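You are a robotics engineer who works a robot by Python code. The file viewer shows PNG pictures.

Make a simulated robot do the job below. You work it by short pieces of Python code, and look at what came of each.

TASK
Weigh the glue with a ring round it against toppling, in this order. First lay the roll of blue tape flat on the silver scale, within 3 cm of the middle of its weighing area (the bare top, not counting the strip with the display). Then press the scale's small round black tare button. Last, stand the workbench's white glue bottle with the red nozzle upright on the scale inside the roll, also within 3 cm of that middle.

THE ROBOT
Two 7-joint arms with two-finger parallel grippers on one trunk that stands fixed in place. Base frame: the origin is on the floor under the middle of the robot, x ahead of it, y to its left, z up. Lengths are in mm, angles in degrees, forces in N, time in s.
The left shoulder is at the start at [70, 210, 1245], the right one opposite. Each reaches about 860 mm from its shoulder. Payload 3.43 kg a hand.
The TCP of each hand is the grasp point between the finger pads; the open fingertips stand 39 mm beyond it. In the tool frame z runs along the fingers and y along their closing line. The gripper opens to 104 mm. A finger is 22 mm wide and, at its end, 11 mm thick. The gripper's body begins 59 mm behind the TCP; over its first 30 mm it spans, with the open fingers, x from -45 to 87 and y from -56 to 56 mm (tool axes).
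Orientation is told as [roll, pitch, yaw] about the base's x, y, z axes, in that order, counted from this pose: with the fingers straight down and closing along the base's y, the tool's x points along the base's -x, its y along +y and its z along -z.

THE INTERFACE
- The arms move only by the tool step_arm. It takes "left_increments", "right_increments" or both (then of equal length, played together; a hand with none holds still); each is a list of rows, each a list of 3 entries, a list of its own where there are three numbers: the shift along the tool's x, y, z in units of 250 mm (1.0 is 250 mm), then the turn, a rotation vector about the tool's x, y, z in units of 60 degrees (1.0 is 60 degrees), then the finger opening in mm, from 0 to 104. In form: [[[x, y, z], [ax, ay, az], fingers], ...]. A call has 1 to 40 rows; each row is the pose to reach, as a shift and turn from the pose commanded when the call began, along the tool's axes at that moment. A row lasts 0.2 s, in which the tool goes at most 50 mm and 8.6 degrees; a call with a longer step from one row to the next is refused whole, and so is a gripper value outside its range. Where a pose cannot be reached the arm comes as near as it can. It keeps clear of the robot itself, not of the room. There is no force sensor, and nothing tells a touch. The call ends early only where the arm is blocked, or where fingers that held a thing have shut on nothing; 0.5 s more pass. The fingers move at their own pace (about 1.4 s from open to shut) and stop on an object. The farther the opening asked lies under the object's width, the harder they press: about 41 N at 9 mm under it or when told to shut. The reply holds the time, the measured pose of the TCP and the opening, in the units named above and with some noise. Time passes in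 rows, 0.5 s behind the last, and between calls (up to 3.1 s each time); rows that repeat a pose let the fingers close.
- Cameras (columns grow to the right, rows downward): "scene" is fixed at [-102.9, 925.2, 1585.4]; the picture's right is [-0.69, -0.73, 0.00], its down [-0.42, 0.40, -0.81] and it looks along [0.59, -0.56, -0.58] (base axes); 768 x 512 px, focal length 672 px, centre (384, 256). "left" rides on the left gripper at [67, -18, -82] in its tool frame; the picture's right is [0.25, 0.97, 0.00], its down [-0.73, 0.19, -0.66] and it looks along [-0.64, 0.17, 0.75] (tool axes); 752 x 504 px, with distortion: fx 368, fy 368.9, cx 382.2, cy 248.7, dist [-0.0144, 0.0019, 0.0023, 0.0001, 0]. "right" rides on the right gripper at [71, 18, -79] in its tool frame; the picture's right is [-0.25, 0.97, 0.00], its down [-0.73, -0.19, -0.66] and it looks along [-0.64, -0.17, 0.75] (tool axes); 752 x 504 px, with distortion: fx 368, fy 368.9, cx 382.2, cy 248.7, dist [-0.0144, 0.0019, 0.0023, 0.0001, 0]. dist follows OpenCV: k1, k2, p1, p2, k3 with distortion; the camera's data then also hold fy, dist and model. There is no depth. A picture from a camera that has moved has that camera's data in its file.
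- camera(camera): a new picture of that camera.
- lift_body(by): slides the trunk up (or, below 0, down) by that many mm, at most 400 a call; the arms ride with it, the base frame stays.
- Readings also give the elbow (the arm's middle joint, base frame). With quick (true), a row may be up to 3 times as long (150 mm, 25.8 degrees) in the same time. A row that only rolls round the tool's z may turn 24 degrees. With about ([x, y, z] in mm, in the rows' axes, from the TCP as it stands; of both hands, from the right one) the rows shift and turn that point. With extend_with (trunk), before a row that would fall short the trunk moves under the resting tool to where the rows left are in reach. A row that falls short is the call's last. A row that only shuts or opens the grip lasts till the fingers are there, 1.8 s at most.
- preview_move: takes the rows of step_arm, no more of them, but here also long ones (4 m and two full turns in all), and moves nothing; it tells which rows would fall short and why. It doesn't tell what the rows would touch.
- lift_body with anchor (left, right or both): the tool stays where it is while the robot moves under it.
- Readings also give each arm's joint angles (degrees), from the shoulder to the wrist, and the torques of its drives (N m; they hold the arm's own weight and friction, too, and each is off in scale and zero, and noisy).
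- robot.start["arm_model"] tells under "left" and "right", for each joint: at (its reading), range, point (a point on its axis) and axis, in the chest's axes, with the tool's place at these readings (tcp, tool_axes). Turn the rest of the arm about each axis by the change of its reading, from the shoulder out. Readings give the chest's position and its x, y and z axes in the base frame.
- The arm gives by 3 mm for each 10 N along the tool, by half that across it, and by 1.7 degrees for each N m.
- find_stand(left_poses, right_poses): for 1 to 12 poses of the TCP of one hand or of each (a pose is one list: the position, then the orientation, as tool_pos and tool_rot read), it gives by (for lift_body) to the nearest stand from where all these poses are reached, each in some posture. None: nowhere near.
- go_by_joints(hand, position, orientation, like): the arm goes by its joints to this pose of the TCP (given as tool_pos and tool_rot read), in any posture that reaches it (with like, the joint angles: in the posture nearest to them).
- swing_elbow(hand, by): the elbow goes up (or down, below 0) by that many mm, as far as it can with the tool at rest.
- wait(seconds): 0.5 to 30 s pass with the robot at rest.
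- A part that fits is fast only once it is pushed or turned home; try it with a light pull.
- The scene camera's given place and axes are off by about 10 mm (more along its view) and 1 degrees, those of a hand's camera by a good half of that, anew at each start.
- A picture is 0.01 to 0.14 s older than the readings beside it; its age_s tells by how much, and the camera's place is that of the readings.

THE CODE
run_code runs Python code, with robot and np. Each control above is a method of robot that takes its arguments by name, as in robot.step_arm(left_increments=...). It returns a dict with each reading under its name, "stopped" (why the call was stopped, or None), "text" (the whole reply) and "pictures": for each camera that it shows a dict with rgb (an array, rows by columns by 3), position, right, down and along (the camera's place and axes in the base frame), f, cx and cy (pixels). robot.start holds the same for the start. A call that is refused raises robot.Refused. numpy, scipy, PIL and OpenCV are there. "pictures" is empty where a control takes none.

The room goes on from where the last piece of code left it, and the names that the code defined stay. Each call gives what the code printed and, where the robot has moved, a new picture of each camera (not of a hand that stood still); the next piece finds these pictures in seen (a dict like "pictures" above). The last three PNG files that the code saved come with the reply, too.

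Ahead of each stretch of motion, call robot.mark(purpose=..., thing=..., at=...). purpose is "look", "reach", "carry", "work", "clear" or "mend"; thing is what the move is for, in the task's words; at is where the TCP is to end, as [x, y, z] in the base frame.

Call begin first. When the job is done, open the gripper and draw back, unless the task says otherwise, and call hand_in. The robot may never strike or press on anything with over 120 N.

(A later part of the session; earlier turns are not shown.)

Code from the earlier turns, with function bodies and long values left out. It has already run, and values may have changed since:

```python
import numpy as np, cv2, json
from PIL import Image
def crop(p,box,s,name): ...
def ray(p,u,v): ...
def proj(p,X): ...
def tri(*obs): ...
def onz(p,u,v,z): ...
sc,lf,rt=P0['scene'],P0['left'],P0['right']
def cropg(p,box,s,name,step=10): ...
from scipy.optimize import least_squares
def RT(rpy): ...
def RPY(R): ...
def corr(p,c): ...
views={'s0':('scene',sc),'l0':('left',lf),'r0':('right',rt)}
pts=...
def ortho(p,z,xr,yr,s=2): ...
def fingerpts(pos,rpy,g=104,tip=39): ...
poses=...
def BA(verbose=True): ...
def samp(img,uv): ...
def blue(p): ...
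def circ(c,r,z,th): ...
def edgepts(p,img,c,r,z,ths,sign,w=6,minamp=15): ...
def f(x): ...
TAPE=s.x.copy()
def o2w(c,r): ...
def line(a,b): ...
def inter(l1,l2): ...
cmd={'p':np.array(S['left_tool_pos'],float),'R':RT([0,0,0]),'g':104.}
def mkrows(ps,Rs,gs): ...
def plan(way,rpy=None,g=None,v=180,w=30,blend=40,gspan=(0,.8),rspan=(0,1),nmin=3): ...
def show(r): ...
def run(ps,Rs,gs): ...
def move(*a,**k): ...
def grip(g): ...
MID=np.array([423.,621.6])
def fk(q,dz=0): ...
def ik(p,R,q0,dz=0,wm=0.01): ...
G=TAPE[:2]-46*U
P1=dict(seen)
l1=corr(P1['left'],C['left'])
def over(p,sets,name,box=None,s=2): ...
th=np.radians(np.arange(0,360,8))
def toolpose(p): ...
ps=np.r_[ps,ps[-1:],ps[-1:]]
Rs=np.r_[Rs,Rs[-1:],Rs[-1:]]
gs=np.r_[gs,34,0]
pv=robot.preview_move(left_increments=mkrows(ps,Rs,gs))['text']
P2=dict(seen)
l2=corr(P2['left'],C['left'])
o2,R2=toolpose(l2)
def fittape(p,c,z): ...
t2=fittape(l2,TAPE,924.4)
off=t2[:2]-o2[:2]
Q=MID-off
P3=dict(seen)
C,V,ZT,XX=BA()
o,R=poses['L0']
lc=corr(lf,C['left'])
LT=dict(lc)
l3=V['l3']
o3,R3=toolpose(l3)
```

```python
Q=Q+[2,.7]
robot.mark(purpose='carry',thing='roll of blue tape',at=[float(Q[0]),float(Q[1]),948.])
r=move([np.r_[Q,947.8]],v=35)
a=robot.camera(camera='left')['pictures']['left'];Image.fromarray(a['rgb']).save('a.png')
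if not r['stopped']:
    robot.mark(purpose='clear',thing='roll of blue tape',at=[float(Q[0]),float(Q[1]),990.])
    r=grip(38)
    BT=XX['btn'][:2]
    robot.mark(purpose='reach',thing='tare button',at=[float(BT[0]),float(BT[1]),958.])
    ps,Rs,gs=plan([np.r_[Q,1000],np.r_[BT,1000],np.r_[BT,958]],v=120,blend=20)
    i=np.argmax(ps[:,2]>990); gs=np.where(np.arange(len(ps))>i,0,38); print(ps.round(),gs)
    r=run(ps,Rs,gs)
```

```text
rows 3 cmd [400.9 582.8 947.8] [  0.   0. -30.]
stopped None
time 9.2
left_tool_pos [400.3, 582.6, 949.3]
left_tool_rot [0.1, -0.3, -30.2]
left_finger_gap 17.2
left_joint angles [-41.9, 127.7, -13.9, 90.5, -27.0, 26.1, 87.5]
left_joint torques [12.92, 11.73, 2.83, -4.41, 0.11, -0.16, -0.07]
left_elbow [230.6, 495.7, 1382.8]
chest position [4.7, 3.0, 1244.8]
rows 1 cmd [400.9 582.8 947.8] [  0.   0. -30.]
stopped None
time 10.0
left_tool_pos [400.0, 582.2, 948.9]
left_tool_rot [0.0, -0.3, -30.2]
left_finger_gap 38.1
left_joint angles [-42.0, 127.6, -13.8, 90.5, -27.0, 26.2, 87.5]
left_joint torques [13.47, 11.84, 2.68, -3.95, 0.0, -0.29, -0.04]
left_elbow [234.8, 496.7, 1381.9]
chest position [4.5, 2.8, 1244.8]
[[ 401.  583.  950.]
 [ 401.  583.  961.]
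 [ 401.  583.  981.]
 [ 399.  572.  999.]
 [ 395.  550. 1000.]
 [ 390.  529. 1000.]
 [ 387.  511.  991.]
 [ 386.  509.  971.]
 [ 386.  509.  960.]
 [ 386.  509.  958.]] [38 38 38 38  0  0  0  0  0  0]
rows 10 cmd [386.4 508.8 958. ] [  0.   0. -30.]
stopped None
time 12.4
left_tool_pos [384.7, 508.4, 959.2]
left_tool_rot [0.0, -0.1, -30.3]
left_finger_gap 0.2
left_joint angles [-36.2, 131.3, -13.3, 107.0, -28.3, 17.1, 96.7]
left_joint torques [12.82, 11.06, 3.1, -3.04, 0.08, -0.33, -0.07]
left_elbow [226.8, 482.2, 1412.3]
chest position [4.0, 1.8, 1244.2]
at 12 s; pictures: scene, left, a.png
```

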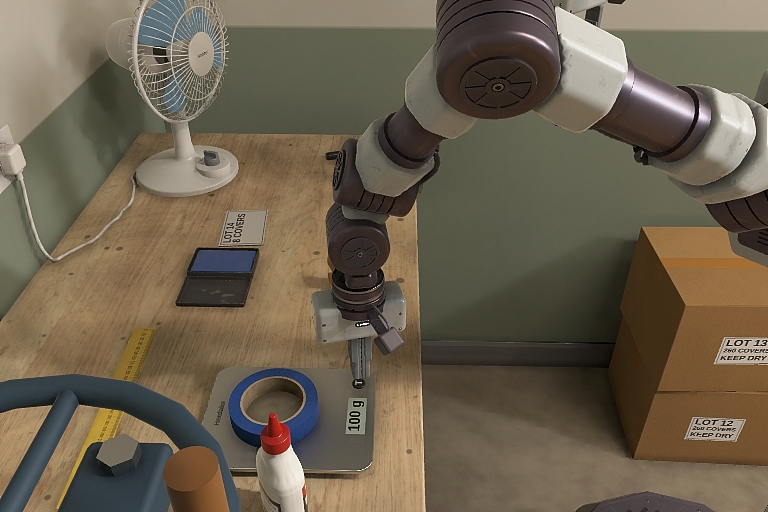

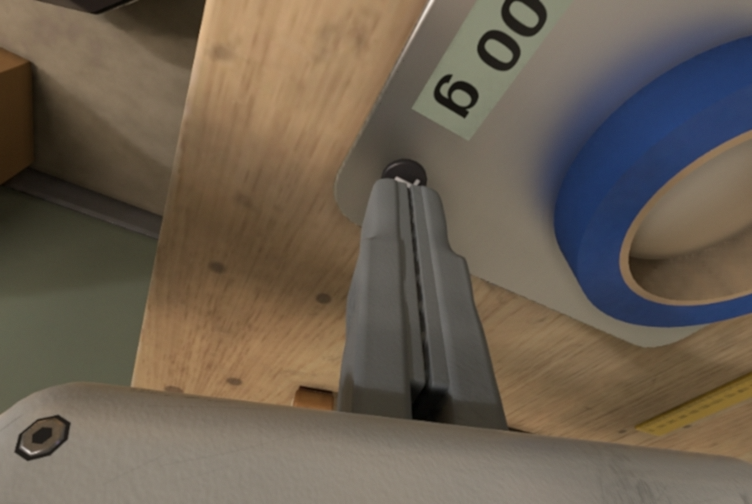

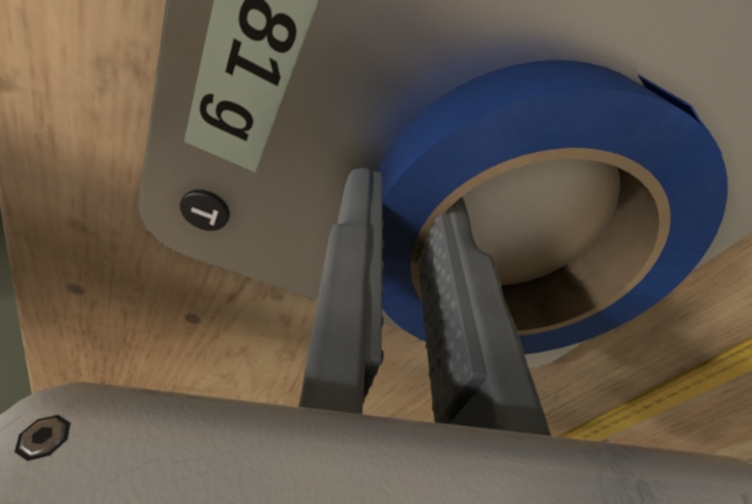

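```python
P4=dict(seen); l4=corr(P4['left'],C['left']); o4,R4=toolpose(l4); print(o4,RPY(R4))
o,d=ray(LT,408.5,183.5);tip=o+d*(10.5-o[0])/d[0];print('tip',tip)
print('btn',onz(l4,404.5,178,919.5), 'd1',tri((V['l3'],268.3,156.3),(l4,468,140),(V['l0'],510,113.7)),'d2',tri((V['l3'],202.2,127.6),(l4,411.5,107.5)))
T4=fittape(l4,MID,942.4); fittape(corr(P4['scene'],C['scene']),MID,942.4)
if 18<tip[2]<24:
    zp=917.4+tip[2]-3.0
    robot.mark(purpose='work',thing='tare button',at=[float(BT[0]),float(BT[1]),float(zp)])
    r=move([np.r_[BT+[1,.5],zp]],v=40)
```

```text
[385.03531176 506.69542961 959.18547774] [ 1.06772787e-01  1.93749877e-02 -3.03210028e+01]
tip [10.5        -0.05895718 20.39523042]
btn [384.85459581 509.37554792 919.5       ] d1 (array([376.9, 535. , 917.4]), [0.5, 0.5, 0.8]) d2 (array([360.2, 518. , 917.9]), [0.1, 0.1])
tape fit [423.1 620.7 941.9] 36 0.09
tape fit [422.1 621.2 943.1] 66 0.11
rows 5 cmd [387.4 509.3 934.8] [  0.   0. -30.]
stopped None
time 13.6
left_tool_pos [385.3, 509.6, 938.6]
left_tool_rot [0.2, -0.1, -30.3]
left_finger_gap 0.2
left_joint angles [-40.3, 130.0, -11.5, 105.7, -27.4, 15.2, 96.5]
left_joint torques [10.35, 9.31, 2.98, -1.73, 0.32, 0.12, -0.03]
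left_elbow [236.8, 486.8, 1394.6]
chest position [3.0, 1.5, 1244.1]
at 14 s; pictures: scene, left
```

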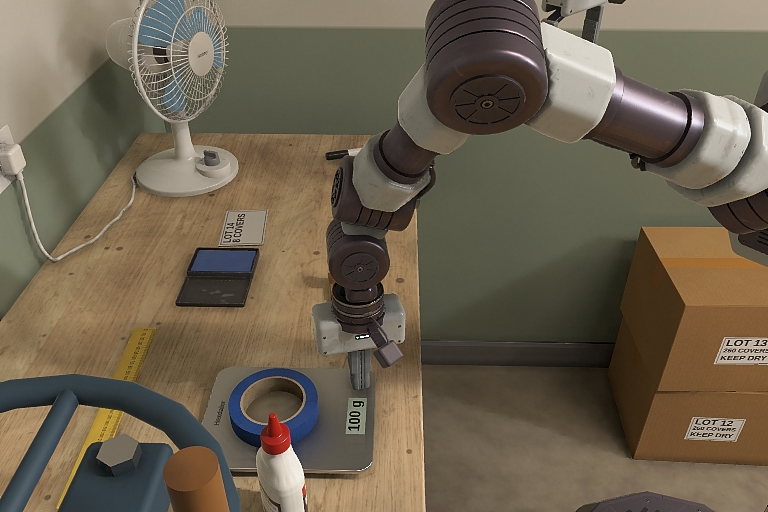

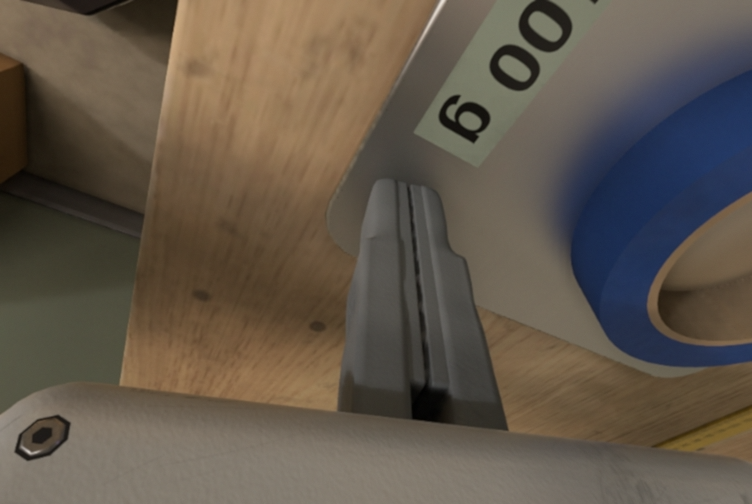

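```python
robot.mark(purpose='clear',thing='tare button',at=[float(BT[0]),float(BT[1]),980.])
r=move([np.r_[BT+[1,.5],980]],v=100)
```

```text
rows 4 cmd [387.4 509.3 980. ] [  0.   0. -30.]
stopped None
time 14.9
left_tool_pos [384.9, 509.8, 981.7]
left_tool_rot [0.1, -0.1, -30.2]
left_finger_gap 0.2
left_joint angles [-32.3, 132.0, -14.0, 107.5, -30.5, 19.3, 96.2]
left_joint torques [11.86, 12.03, 3.37, -3.51, 0.04, -0.21, -0.05]
left_elbow [219.3, 477.0, 1423.2]
chest position [4.9, 3.1, 1244.9]
at 15 s; pictures: scene, left
```

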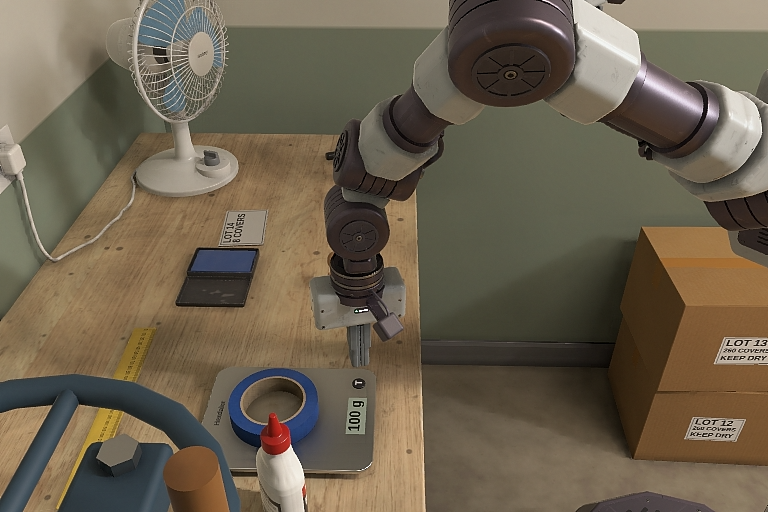

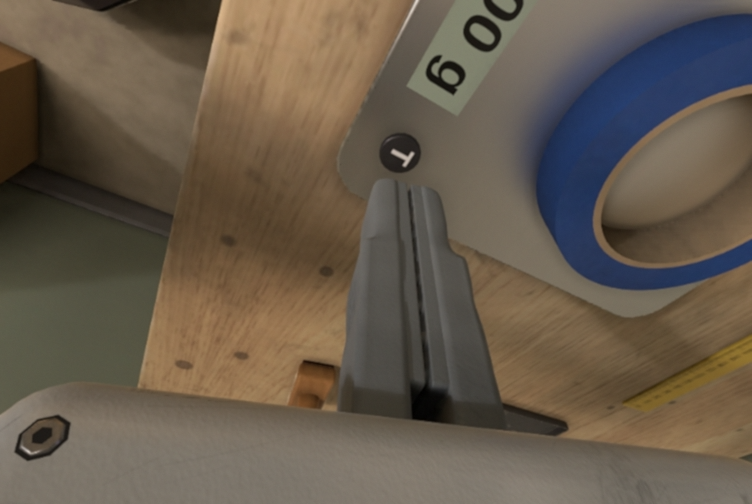

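```python
r=robot.wait(seconds=1.5)
a=robot.camera(camera='scene')['pictures']['scene'];cropg(a,(200,330,420,490),4,'a.png')
```

```text
at 16 s; pictures: scene, a.png
```

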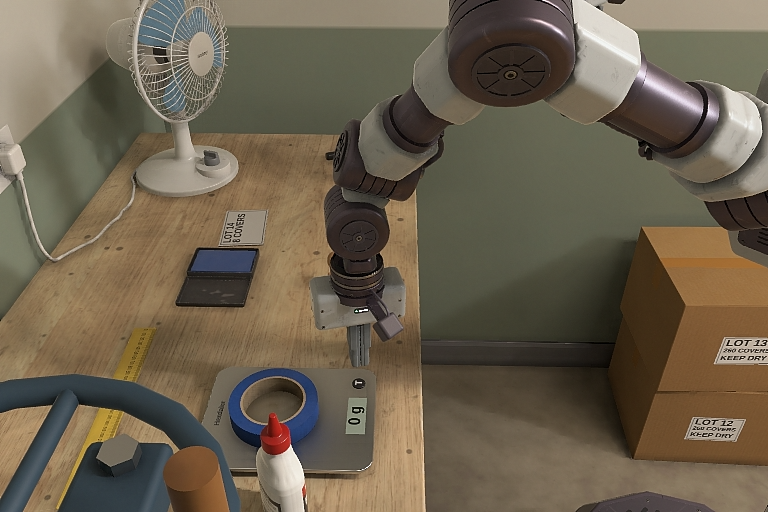

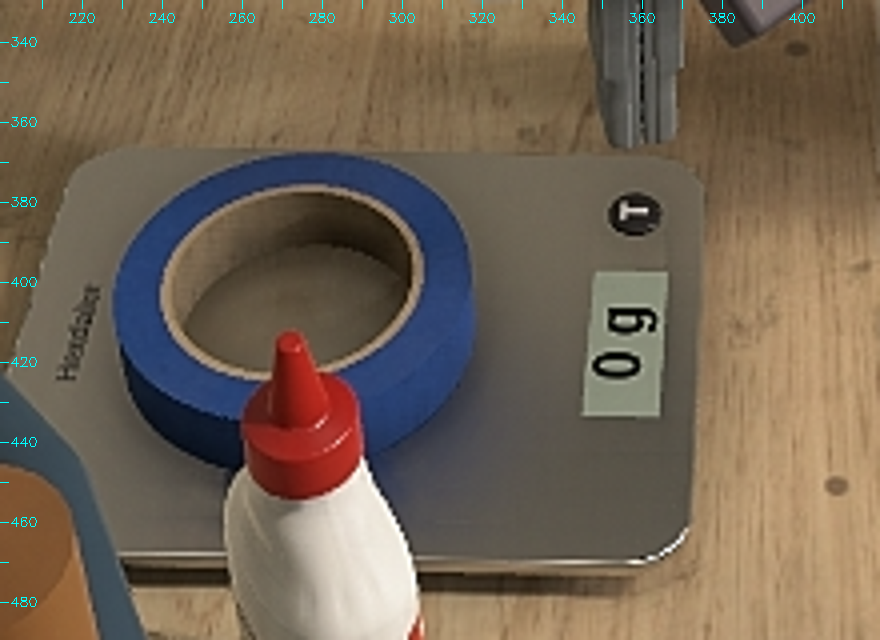

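```python
robot.mark(purpose='reach',thing='white glue bottle',at=[300.,696.,1062.])
ps,Rs,gs=plan([[372,535,1110],[305,660,1140]],rpy=[0,0,-15],g=58,gspan=(0,1),v=220,blend=70)
pv=robot.preview_move(left_increments=mkrows(ps,Rs,gs))['text'];print(pv)
if 'every row' in pv: r=run(ps,Rs,gs)
```

```text
every row is in reach
rows 9 cmd [ 305.  660. 1140.] [  0.   0. -15.]
stopped None
time 18.7
left_tool_pos [302.5, 660.9, 1141.5]
left_tool_rot [0.2, -0.4, -15.1]
left_finger_gap 57.9
left_joint angles [-7.1, 133.8, -34.9, 84.8, -48.2, 46.6, 77.0]
left_joint torques [7.33, 16.99, 3.58, -5.61, 0.02, -0.38, 0.02]
left_elbow [123.0, 478.7, 1470.5]
chest position [3.0, 3.0, 1244.1]
at 19 s; pictures: scene, left
```

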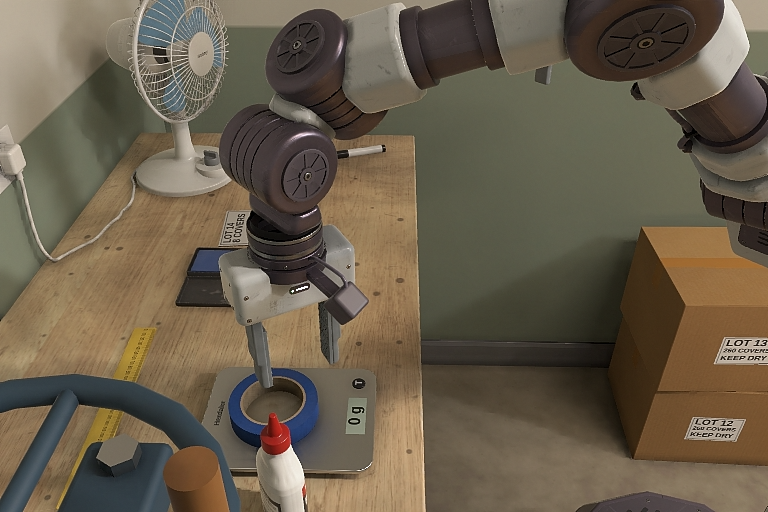

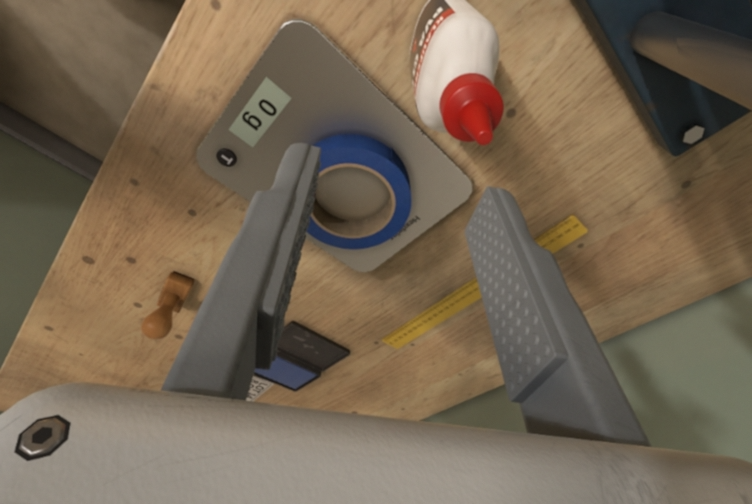

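```python
P5=dict(seen); views['l5']=('left',P5['left'])
for k,uv in {'k1':(190.5,212.8),'k2':(135,182.6),'k3':(130.5,260),'k8':(88.3,259.8),'k4':(137.3,304.6),'k9':(49,328),'btn':(226,157.2),'d1':(252,149),'d2':(229,127.6)}.items(): pts[k][1]['l5']=uv
pts['k14']=(1,{'s0':(408.6,451),'l5':(215.3,4.5)})
pts['k15']=(1,{'s0':(47,496.8),'l5':(631,184.3)})
pts['noz']=(0,{'s0':(272,415),'l5':(484,138.5)})
C,V,ZT,XX=BA(); s0,l5=V['s0'],V['l5']
o,R=poses['L0']; lc=corr(lf,C['left']); LT=dict(lc); LT['position']=R.T@(lc['position']-o)
for k in('right','down','along'): LT[k]=R.T@lc[k]
print(toolpose(l5)[0])
print('col',onz(l5,655,40,925),'base',onz(l5,676,155,920),onz(l5,575,0,920))
cropg(P5['left'],(390,0,530,160),7,'a.png')
N=XX['noz']
for uv in[(274.5,433.5),(276,443)]:
    o,d=ray(s0,*uv);t=((N[:2]-o[:2])@d[:2])/(d[:2]@d[:2]);print(o+t*d)
for z in (1050,1100,1150,1200,1250):print('nut',onz(s0,117,450,z))
T5=fittape(l5,MID,942.4)
```

```text
cost 2165.4115001999153 137 max 40.3 table 897.4 1.0 finger [ 10.3  51.3  39.  -27.2]
scene [-11.56  13.33  -9.39   0.58   0.61  -1.11] [1.62 1.41 1.47 0.08 0.1  0.07]
left [-4.96 -3.77  1.03 -0.53 -0.74  0.93] [0.24 0.48 0.76 0.1  0.09 0.08]
right [ 2.57 10.37  4.62 -0.4   0.67 -0.05] [0.34 0.51 0.8  0.13 0.12 0.11]
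btn [387.7 509.1 914.9] [0.6 0.5 1.1]
d1 [378.8 535.7 914. ] [0.6 0.5 1.1]
d2 [361.7 518.8 913.8] [0.5 0.5 1.1]
noz [ 312.   698.1 1054.7] [0.8 0.5 1.4]
[ 306.10571536  656.33534513 1138.81852966]
col [306.26675416 848.03992981 925.        ] base [402.34395664 912.62923981 920.        ] [280.72119354 785.14814671 920.        ]
[ 309.36401749  693.73759357 1019.26948915]
[ 309.09514455  693.3029542  1004.01744609]
nut [ 371.92258409  831.33681104 1050.        ]
nut [ 326.82485333  841.98129892 1100.        ]
nut [ 281.72712258  852.62578681 1150.        ]
nut [ 236.62939182  863.2702747  1200.        ]
nut [ 191.53166107  873.91476258 1250.        ]
tape fit [427.8 618.2 940.4] 58 0.17
at 19 s; pictures: a.png
```

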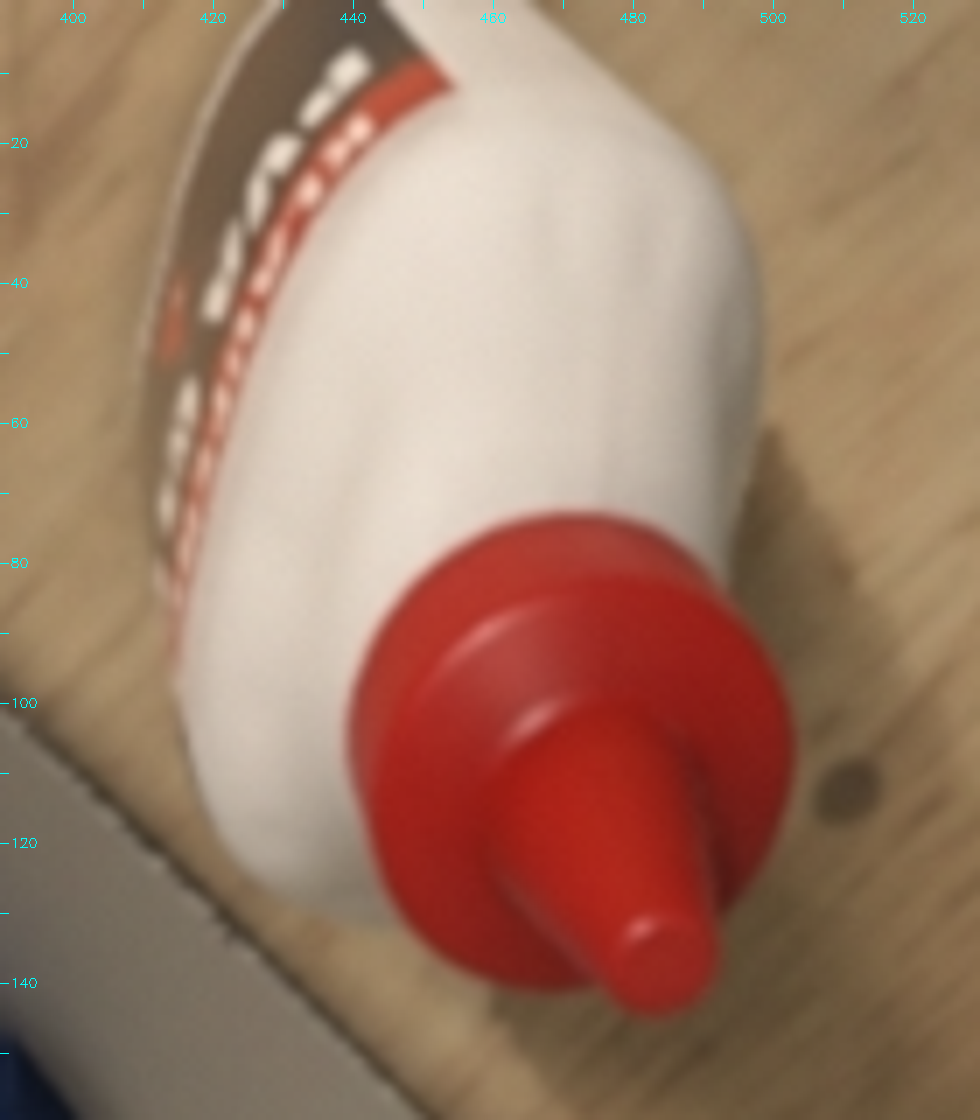

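```python
cand={k:pts.pop(k) for k in('k14','k15','noz')}
C,V,ZT,XX=BA(False)
for k,(f_,ob) in cand.items():
    X,e=tri(*[(V[v],*uv) for v,uv in ob.items()]);print(k,X,e)
    if max(e)<2 and (not f_ or abs(X[2]-ZT)<5): pts[k]=cand[k]
pts['noz']=(0,{'s0':(272,415),'l5':(484.3,137.5)})
C,V,ZT,XX=BA(); s0,l5=V['s0'],V['l5']
o,R=poses['L0']; lc=corr(lf,C['left']); LT=dict(lc); LT['position']=R.T@(lc['position']-o)
for k in('right','down','along'): LT[k]=R.T@lc[k]
print(toolpose(l5)[0]); T5=fittape(l5,MID,942.4)
N=XX['noz']
# cap circles
A=lambda x,y:(390+x/7-.5,y/7-.5); B=lambda x,y:(235+x/9-.5,400+y/9-.5)
top=[(l5,A(*q)) for q in[(794,745),(775,830),(735,900),(560,990),(480,982),(410,940),(375,860),(760,635),(600,578),(480,635)]]+[(s0,B(*q)) for q in[(228,315),(250,258),(290,225),(420,205),(475,240),(493,290),(350,407),(265,385),(450,365)]]
bot=[(l5,A(*q)) for q in[(570,511),(480,533),(400,605),(350,720),(660,530)]]+[(s0,B(*q)) for q in[(360,494),(280,472),(245,430),(440,470),(490,415)]]
def f(x):
    r=[np.hypot(*(onz(p,*uv,x[2])[:2]-x[:2]))-x[4] for p,uv in top]+[np.hypot(*(onz(p,*uv,x[3])[:2]-x[:2]))-x[4] for p,uv in bot];return r
s=least_squares(f,[*N[:2],N[2]-25,N[2]-40,14]);CAP=s.x;print('cap',CAP.round(1),s.fun.std())
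def ell(c,a,b,ang,z):
    t=np.radians(np.arange(0,360,8));an=np.radians(ang);x,y=a*np.cos(t),b*np.sin(t)
    return np.c_[c[0]+x*np.cos(an)-y*np.sin(an),c[1]+x*np.sin(an)+y*np.cos(an),np.full(len(t),z)]
sets=[(circ(CAP,CAP[4],CAP[2],th),(255,255,0)),(circ(CAP,CAP[4],CAP[3],th),(0,255,0)),(ell(CAP,33,19,-15,1000),(0,0,255)),(ell(CAP,33,19,-15,902),(0,255,255))]
over(l5,sets,'a.png',(370,0,530,160),5);over(s0,sets,'b.png',(235,400,330,512),7);over(V['l0'],sets,'c.png',(640,0,752,150),5)
```

```text
k14 [271.7 528.3 899.3] [0.0, 0.0]
k15 [426.9 878.  958.8] [27.5, 27.5]
noz [ 300.1  695.8 1074.2] [0.4, 0.4]
cost 41.196451738738915 135 max 3.4 table 899.2 1.0 finger [ 10.5  52.4  39.2 -29.6]
scene [-3.52 -0.36  5.63 -0.04  0.22  0.05] [1.58 1.41 1.48 0.08 0.1  0.07]
left [-5.41 -1.49 -2.67  0.07 -0.54  0.39] [0.25 0.48 0.77 0.1  0.09 0.08]
right [ 3.46 11.67  1.88 -0.25  0.41  0.13] [0.35 0.51 0.81 0.13 0.12 0.11]
btn [386.5 508.8 918.6] [0.6 0.5 1.1]
d1 [377.2 535.4 917.9] [0.6 0.5 1.1]
d2 [360.3 518.2 917.9] [0.5 0.5 1.1]
noz [ 299.8  695.9 1074.5] [0.8 0.5 1.4]
[ 303.93701121  658.36599779 1140.88923666]
tape fit [422.8 620.8 942. ] 58 0.09
cap [ 299.8  695.9 1047.6 1032.9   14.4] 0.2594488567088979
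at 19 s; pictures: a.png, b.png, c.png
```

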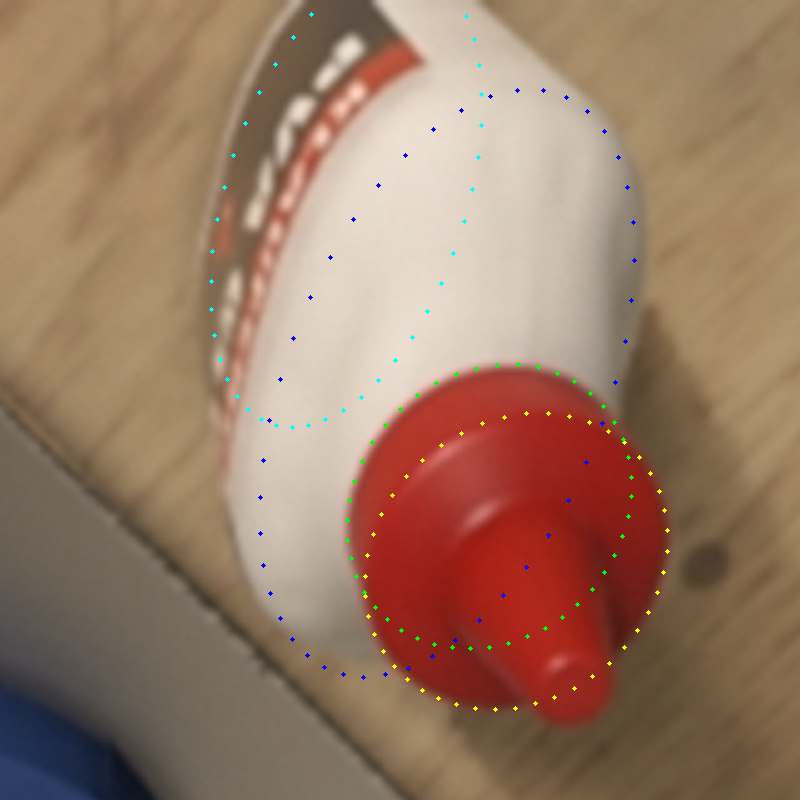

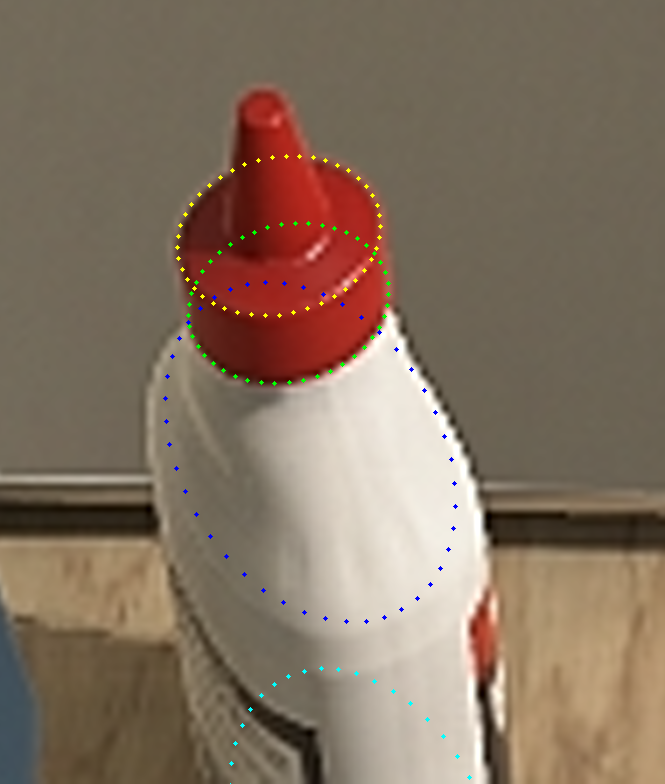

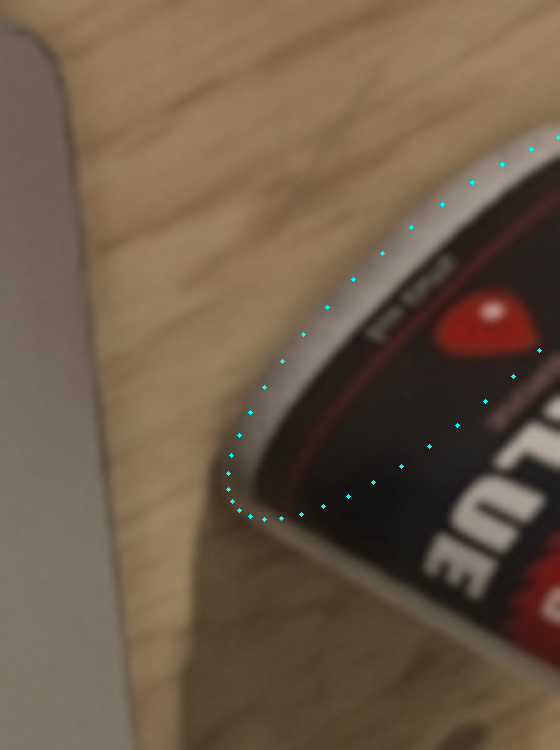

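```python
GB=CAP[:2]+[1.2,1.3]
robot.mark(purpose='reach',thing='white glue bottle',at=[float(GB[0]),float(GB[1]),1058.5])
r=move([np.r_[GB,1122],np.r_[GB,1058.5]],v=110,blend=20)
```

```text
rows 7 cmd [ 301.   697.2 1058.5] [  0.   0. -15.]
stopped None
time 20.7
left_tool_pos [299.4, 696.3, 1060.7]
left_tool_rot [0.2, -0.4, -15.1]
left_finger_gap 57.9
left_joint angles [-14.0, 123.9, -34.4, 78.1, -44.2, 41.4, 74.7]
left_joint torques [7.74, 18.39, 3.26, -5.55, 0.1, -0.38, -0.05]
left_elbow [139.9, 513.7, 1418.2]
chest position [3.1, 3.1, 1244.1]
at 21 s; pictures: scene, left
```

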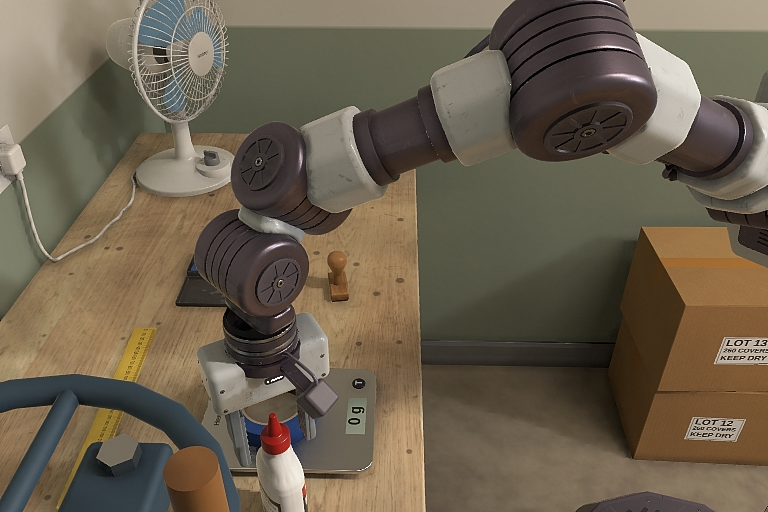

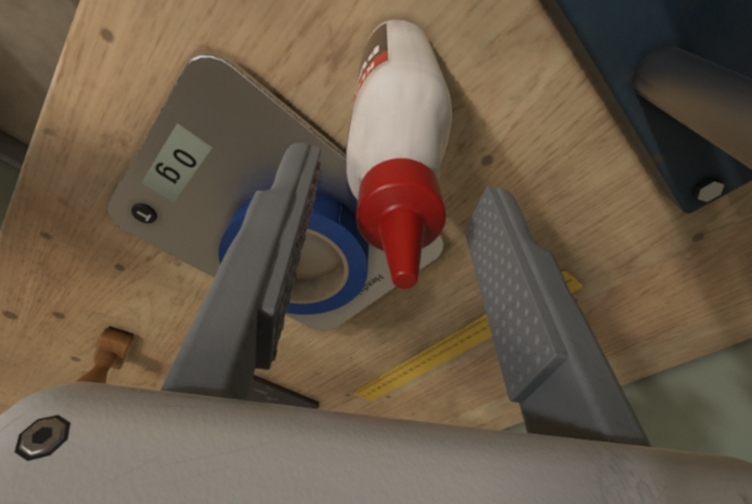

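```python
P6=dict(seen); l6=corr(P6['left'],C['left']); o6,R6=toolpose(l6); print(o6,RPY(R6))
X,e=tri((l6,404.5,281.5),(s0,272,415),(l5,484.3,137.5)); nt=R6.T@(X-o6); print(X,e,nt)
sets=[(circ(CAP,CAP[4],CAP[2],th),(255,255,0)),(circ(CAP,CAP[4],CAP[3],th),(0,255,0)),(ell(CAP,33,21,-15,902),(0,255,255)),(circ(T5,38.2,942.2,th),(255,255,0))]
over(l6,sets,'a.png',(200,0,530,320),3)
if np.abs(nt[:2]).max()<2.5: r=grip(12)
```

```text
[ 300.39418426  696.57859173 1061.01992129] [  0.21692831  -0.32186387 -15.10262974]
[ 299.6  696.2 1074.7] [0.5, 0.3, 0.3] [  0.5912529   -0.5206275  -13.68568526]
rows 1 cmd [ 301.   697.2 1058.5] [  0.   0. -15.]
stopped None
time 21.8
left_tool_pos [299.4, 696.4, 1060.7]
left_tool_rot [0.2, -0.3, -15.1]
left_finger_gap 29.5
left_joint angles [-14.2, 124.0, -34.4, 77.9, -44.2, 41.7, 74.6]
left_joint torques [8.69, 18.33, 3.18, -5.5, 0.04, -0.34, -0.03]
left_elbow [139.9, 513.7, 1418.2]
chest position [3.2, 3.4, 1244.1]
at 22 s; pictures: scene, left, a.png
```

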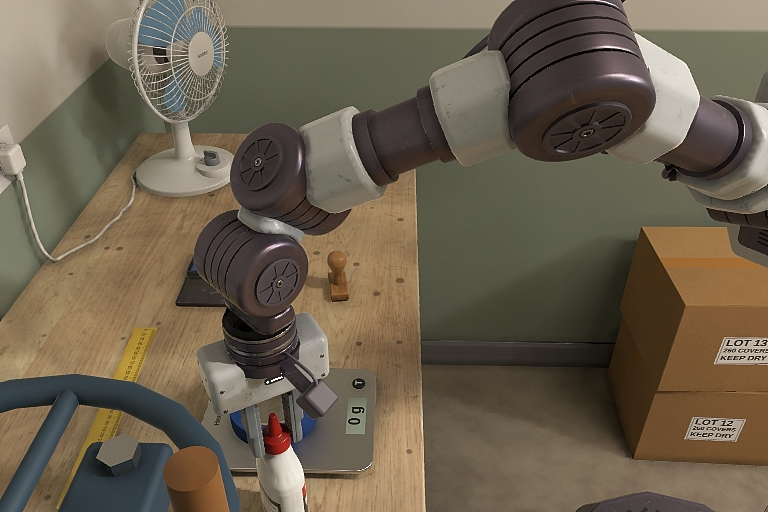

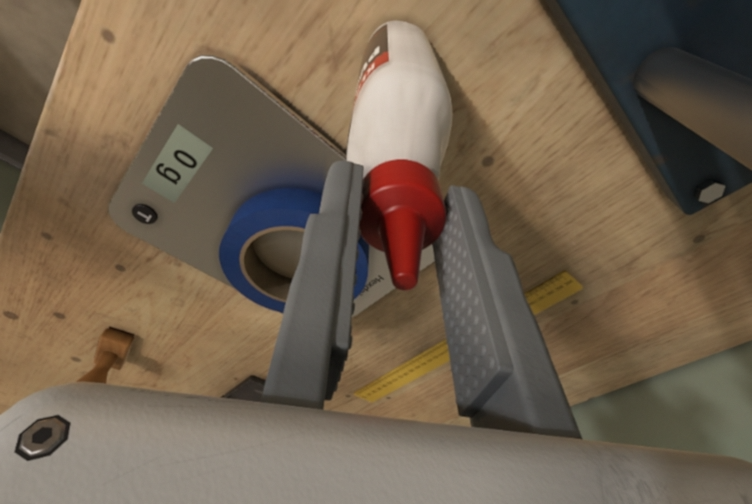

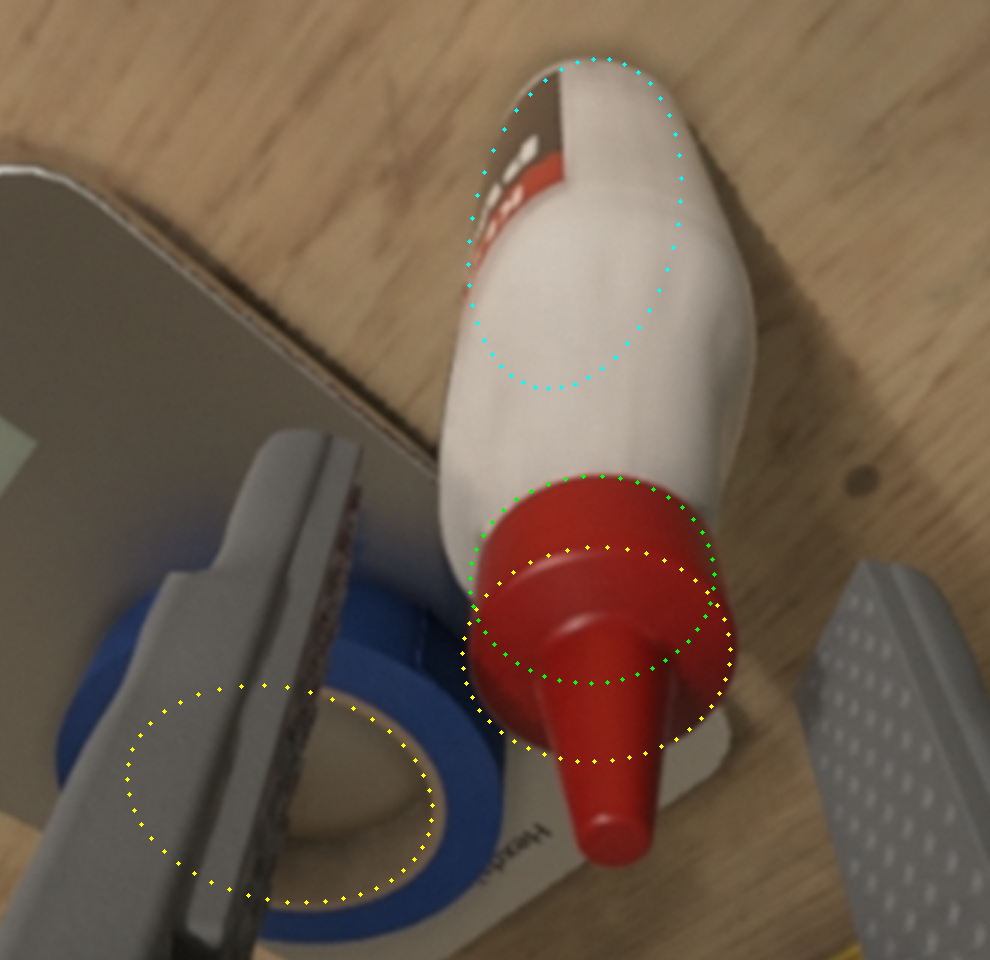

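```python
P7=dict(seen); l7=corr(P7['left'],C['left']); o7,R7=toolpose(l7)
QB=GB+T5[:2]-CAP[:2]
robot.mark(purpose='carry',thing='white glue bottle',at=[float(QB[0]),float(QB[1]),1077.])
ps,Rs,gs=plan([np.r_[GB,1138],np.r_[QB,1138],np.r_[QB,1112]],v=120,blend=25)
pv=robot.preview_move(left_increments=mkrows(ps,Rs,gs))['text'];print(pv)
if 'every row' in pv: r=run(ps,Rs,gs)
```

```text
every row is in reach
rows 14 cmd [ 424.   622.1 1112. ] [  0.   0. -15.]
stopped None
time 25.6
left_tool_pos [421.1, 621.5, 1114.6]
left_tool_rot [0.2, -0.3, -15.1]
left_finger_gap 29.5
left_joint angles [-29.0, 135.0, -14.7, 75.8, -45.6, 48.6, 88.2]
left_joint torques [14.33, 14.66, 2.93, -6.4, -0.03, -0.34, -0.07]
left_elbow [214.3, 466.7, 1446.6]
chest position [4.6, 3.3, 1244.8]
at 26 s; pictures: scene, left
```

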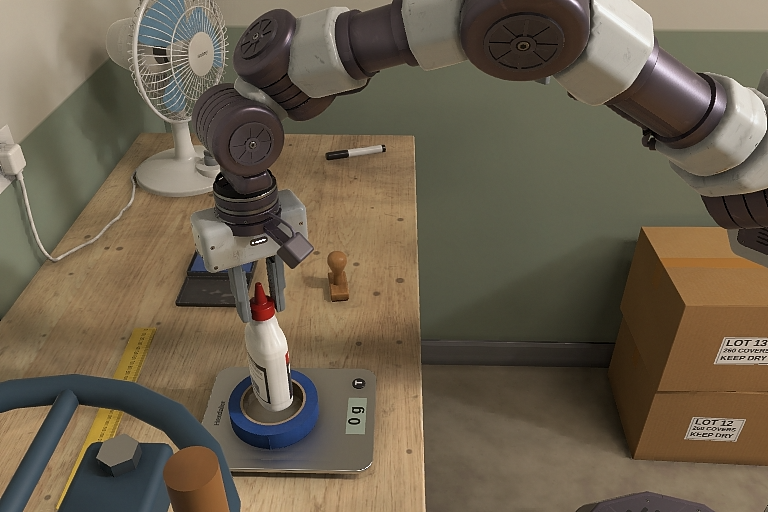

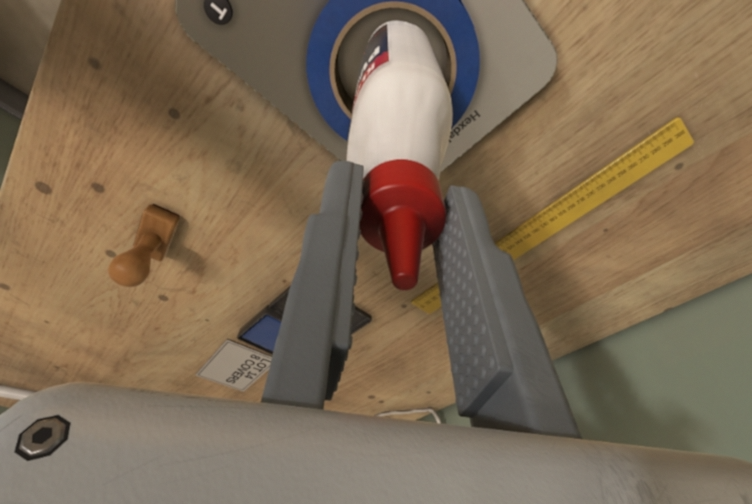

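```python
P8=dict(seen); l8=corr(P8['left'],C['left']); o8,R8=toolpose(l8); s8=corr(P8['scene'],C['scene'])
bt=R7.T@(np.r_[CAP[:2],ZT]-o7); B8=o8+R8@bt; print('base',B8,o8,o7)
T8=fittape(l8,T5,942.2); fittape(s8,T5,942.2)
sets=[(ell(B8,33,21,-15,B8[2]+2.5),(0,255,255)),(circ(T8,38.2,T8[2],th),(255,255,0))]
over(l8,sets,'a.png',(290,0,500,160),5);over(s8,sets,'b.png',(215,330,335,460),7)
```

```text
base [421.00308122 620.70343851 952.84922174] [ 421.21480904  620.86229175 1114.3821568 ] [ 300.0897786   696.17795156 1060.76051462]
tape fit [421.6 621.3 942.4] 39 0.06
tape fit [422.4 620.9 943.1] 57 0.1
at 26 s; pictures: a.png, b.png
```

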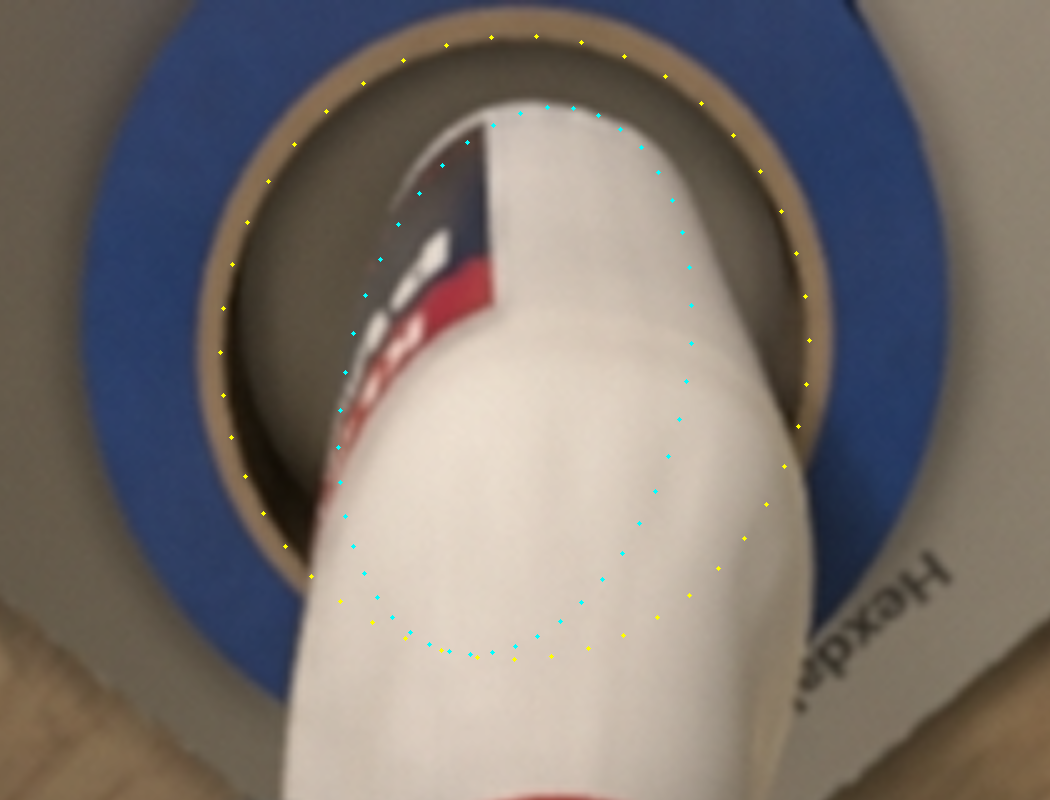

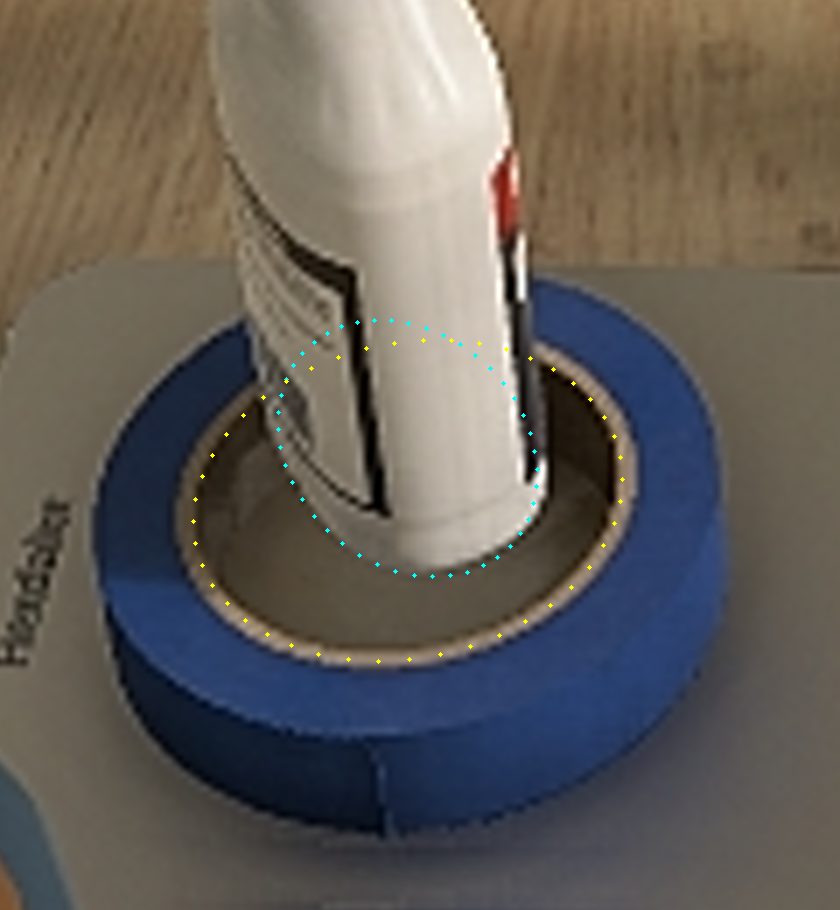

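```python
QB=QB+[.5,.4]
robot.mark(purpose='carry',thing='white glue bottle',at=[float(QB[0]),float(QB[1]),1076.])
r=move([np.r_[QB,1075.8]],v=45)
```

```text
rows 6 cmd [ 424.5  622.5 1075.8] [  0.   0. -15.]
stopped None
time 27.2
left_tool_pos [422.7, 620.8, 1078.3]
left_tool_rot [0.2, -0.3, -15.1]
left_finger_gap 29.5
left_joint angles [-31.8, 132.1, -12.5, 77.1, -44.0, 44.1, 89.8]
left_joint torques [12.83, 14.19, 3.4, -5.91, 0.17, -0.24, 0.01]
left_elbow [218.2, 475.5, 1427.7]
chest position [4.1, 3.0, 1244.9]
at 27 s; pictures: scene, left
```

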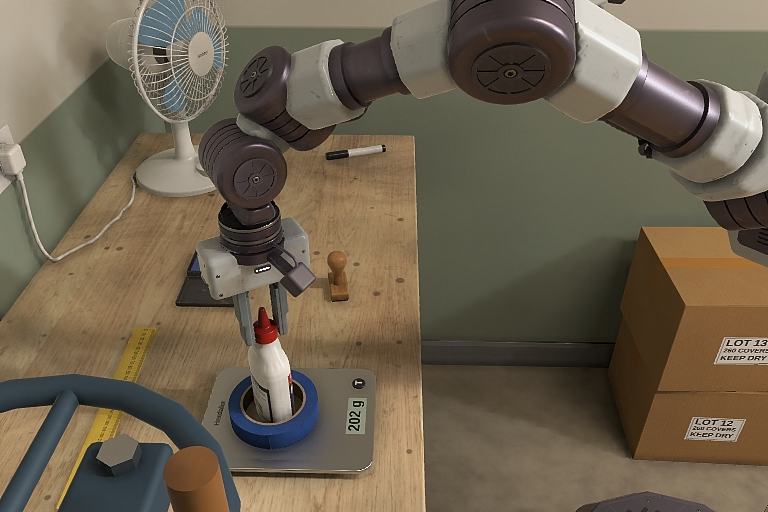

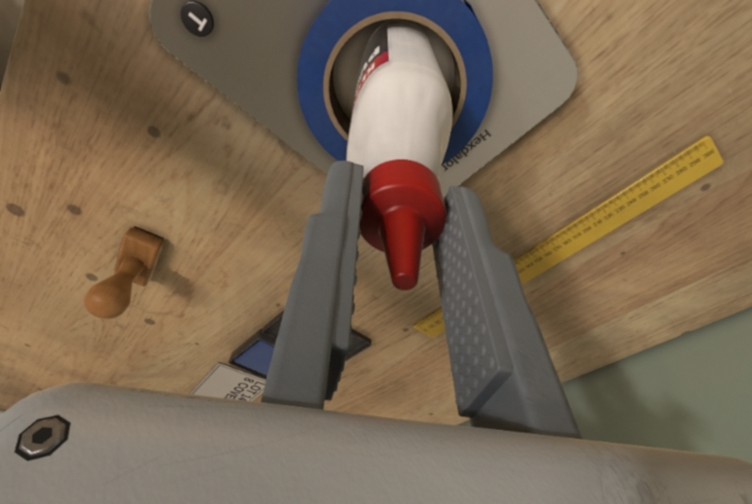

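```python
robot.mark(purpose='clear',thing='white glue bottle',at=[385.,510.,1180.])
r=grip(64)
r=move([np.r_[QB,1175],[385,510,1180]],g=104,gspan=(.1,1),v=180,blend=30)
```

```text
rows 1 cmd [ 424.5  622.5 1075.8] [  0.   0. -15.]
stopped None
time 28.2
left_tool_pos [422.4, 622.2, 1077.2]
left_tool_rot [0.2, -0.2, -15.1]
left_finger_gap 63.6
left_joint angles [-32.2, 132.0, -12.5, 76.8, -43.9, 44.3, 89.7]
left_joint torques [13.69, 14.34, 3.01, -5.49, -0.02, -0.31, -0.03]
left_elbow [218.5, 477.5, 1425.9]
chest position [4.3, 3.0, 1244.8]
rows 9 cmd [ 385.  510. 1180.] [  0.   0. -15.]
stopped None
time 30.5
left_tool_pos [382.5, 509.4, 1181.1]
left_tool_rot [0.2, -0.2, -15.1]
left_finger_gap 103.6
left_joint angles [-8.6, 135.6, -3.2, 100.6, -64.8, 41.0, 97.5]
left_joint torques [9.65, 12.86, 4.6, -5.24, 0.05, -0.2, -0.08]
left_elbow [137.2, 459.6, 1489.9]
chest position [3.0, 2.2, 1244.4]
at 30 s; pictures: scene, left
```

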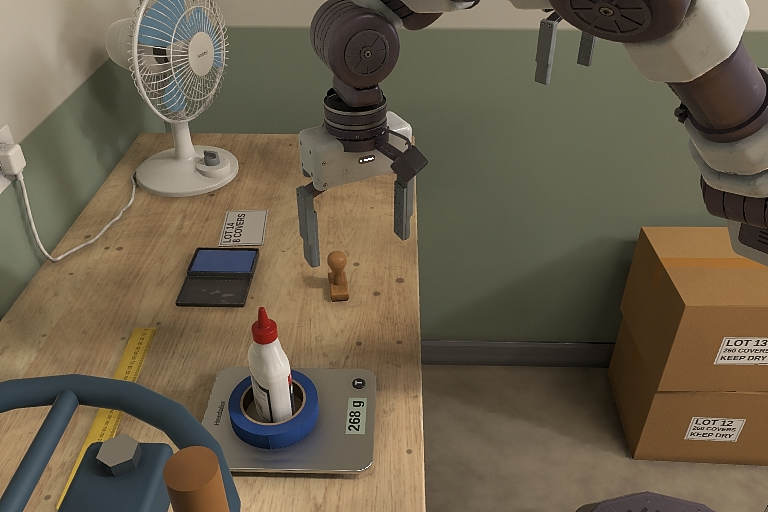

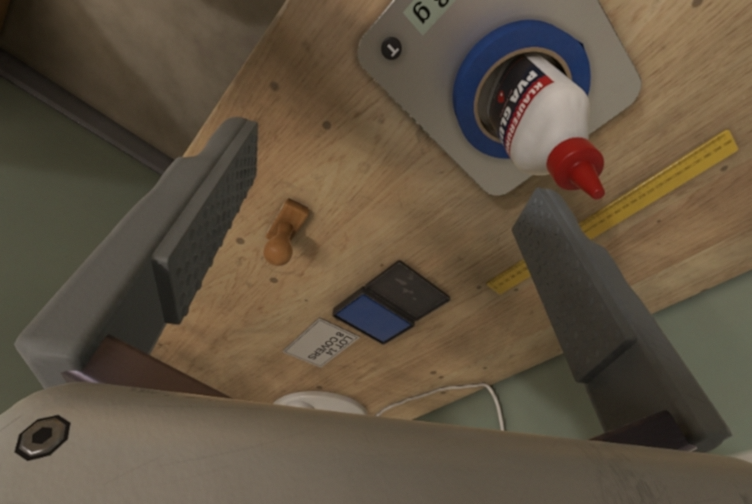

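```python
l9=corr(seen['left'],C['left']); s9=corr(seen['scene'],C['scene'])
T9=fittape(l9,T5,942.2); X,e=tri((s9,262,309.5),(l9,597,192)); print('nozzle',X,e,'off',np.linalg.norm(X[:2]-MID),'tape off',np.linalg.norm(T9[:2]-MID))
Image.fromarray(np.clip(np.abs(s9['rgb'].astype(int)-sc['rgb'])*3,0,255).astype(np.uint8)).save('a.png')
cropg(s9,(190,290,400,490),4,'b.png')
```

```text
tape fit [422.2 620.  942. ] 50 0.1
nozzle [ 421.3  619.5 1090.1] [0.2, 0.2] off 2.70185121722127 tape off 1.8116848956974494
at 30 s; pictures: a.png, b.png
```

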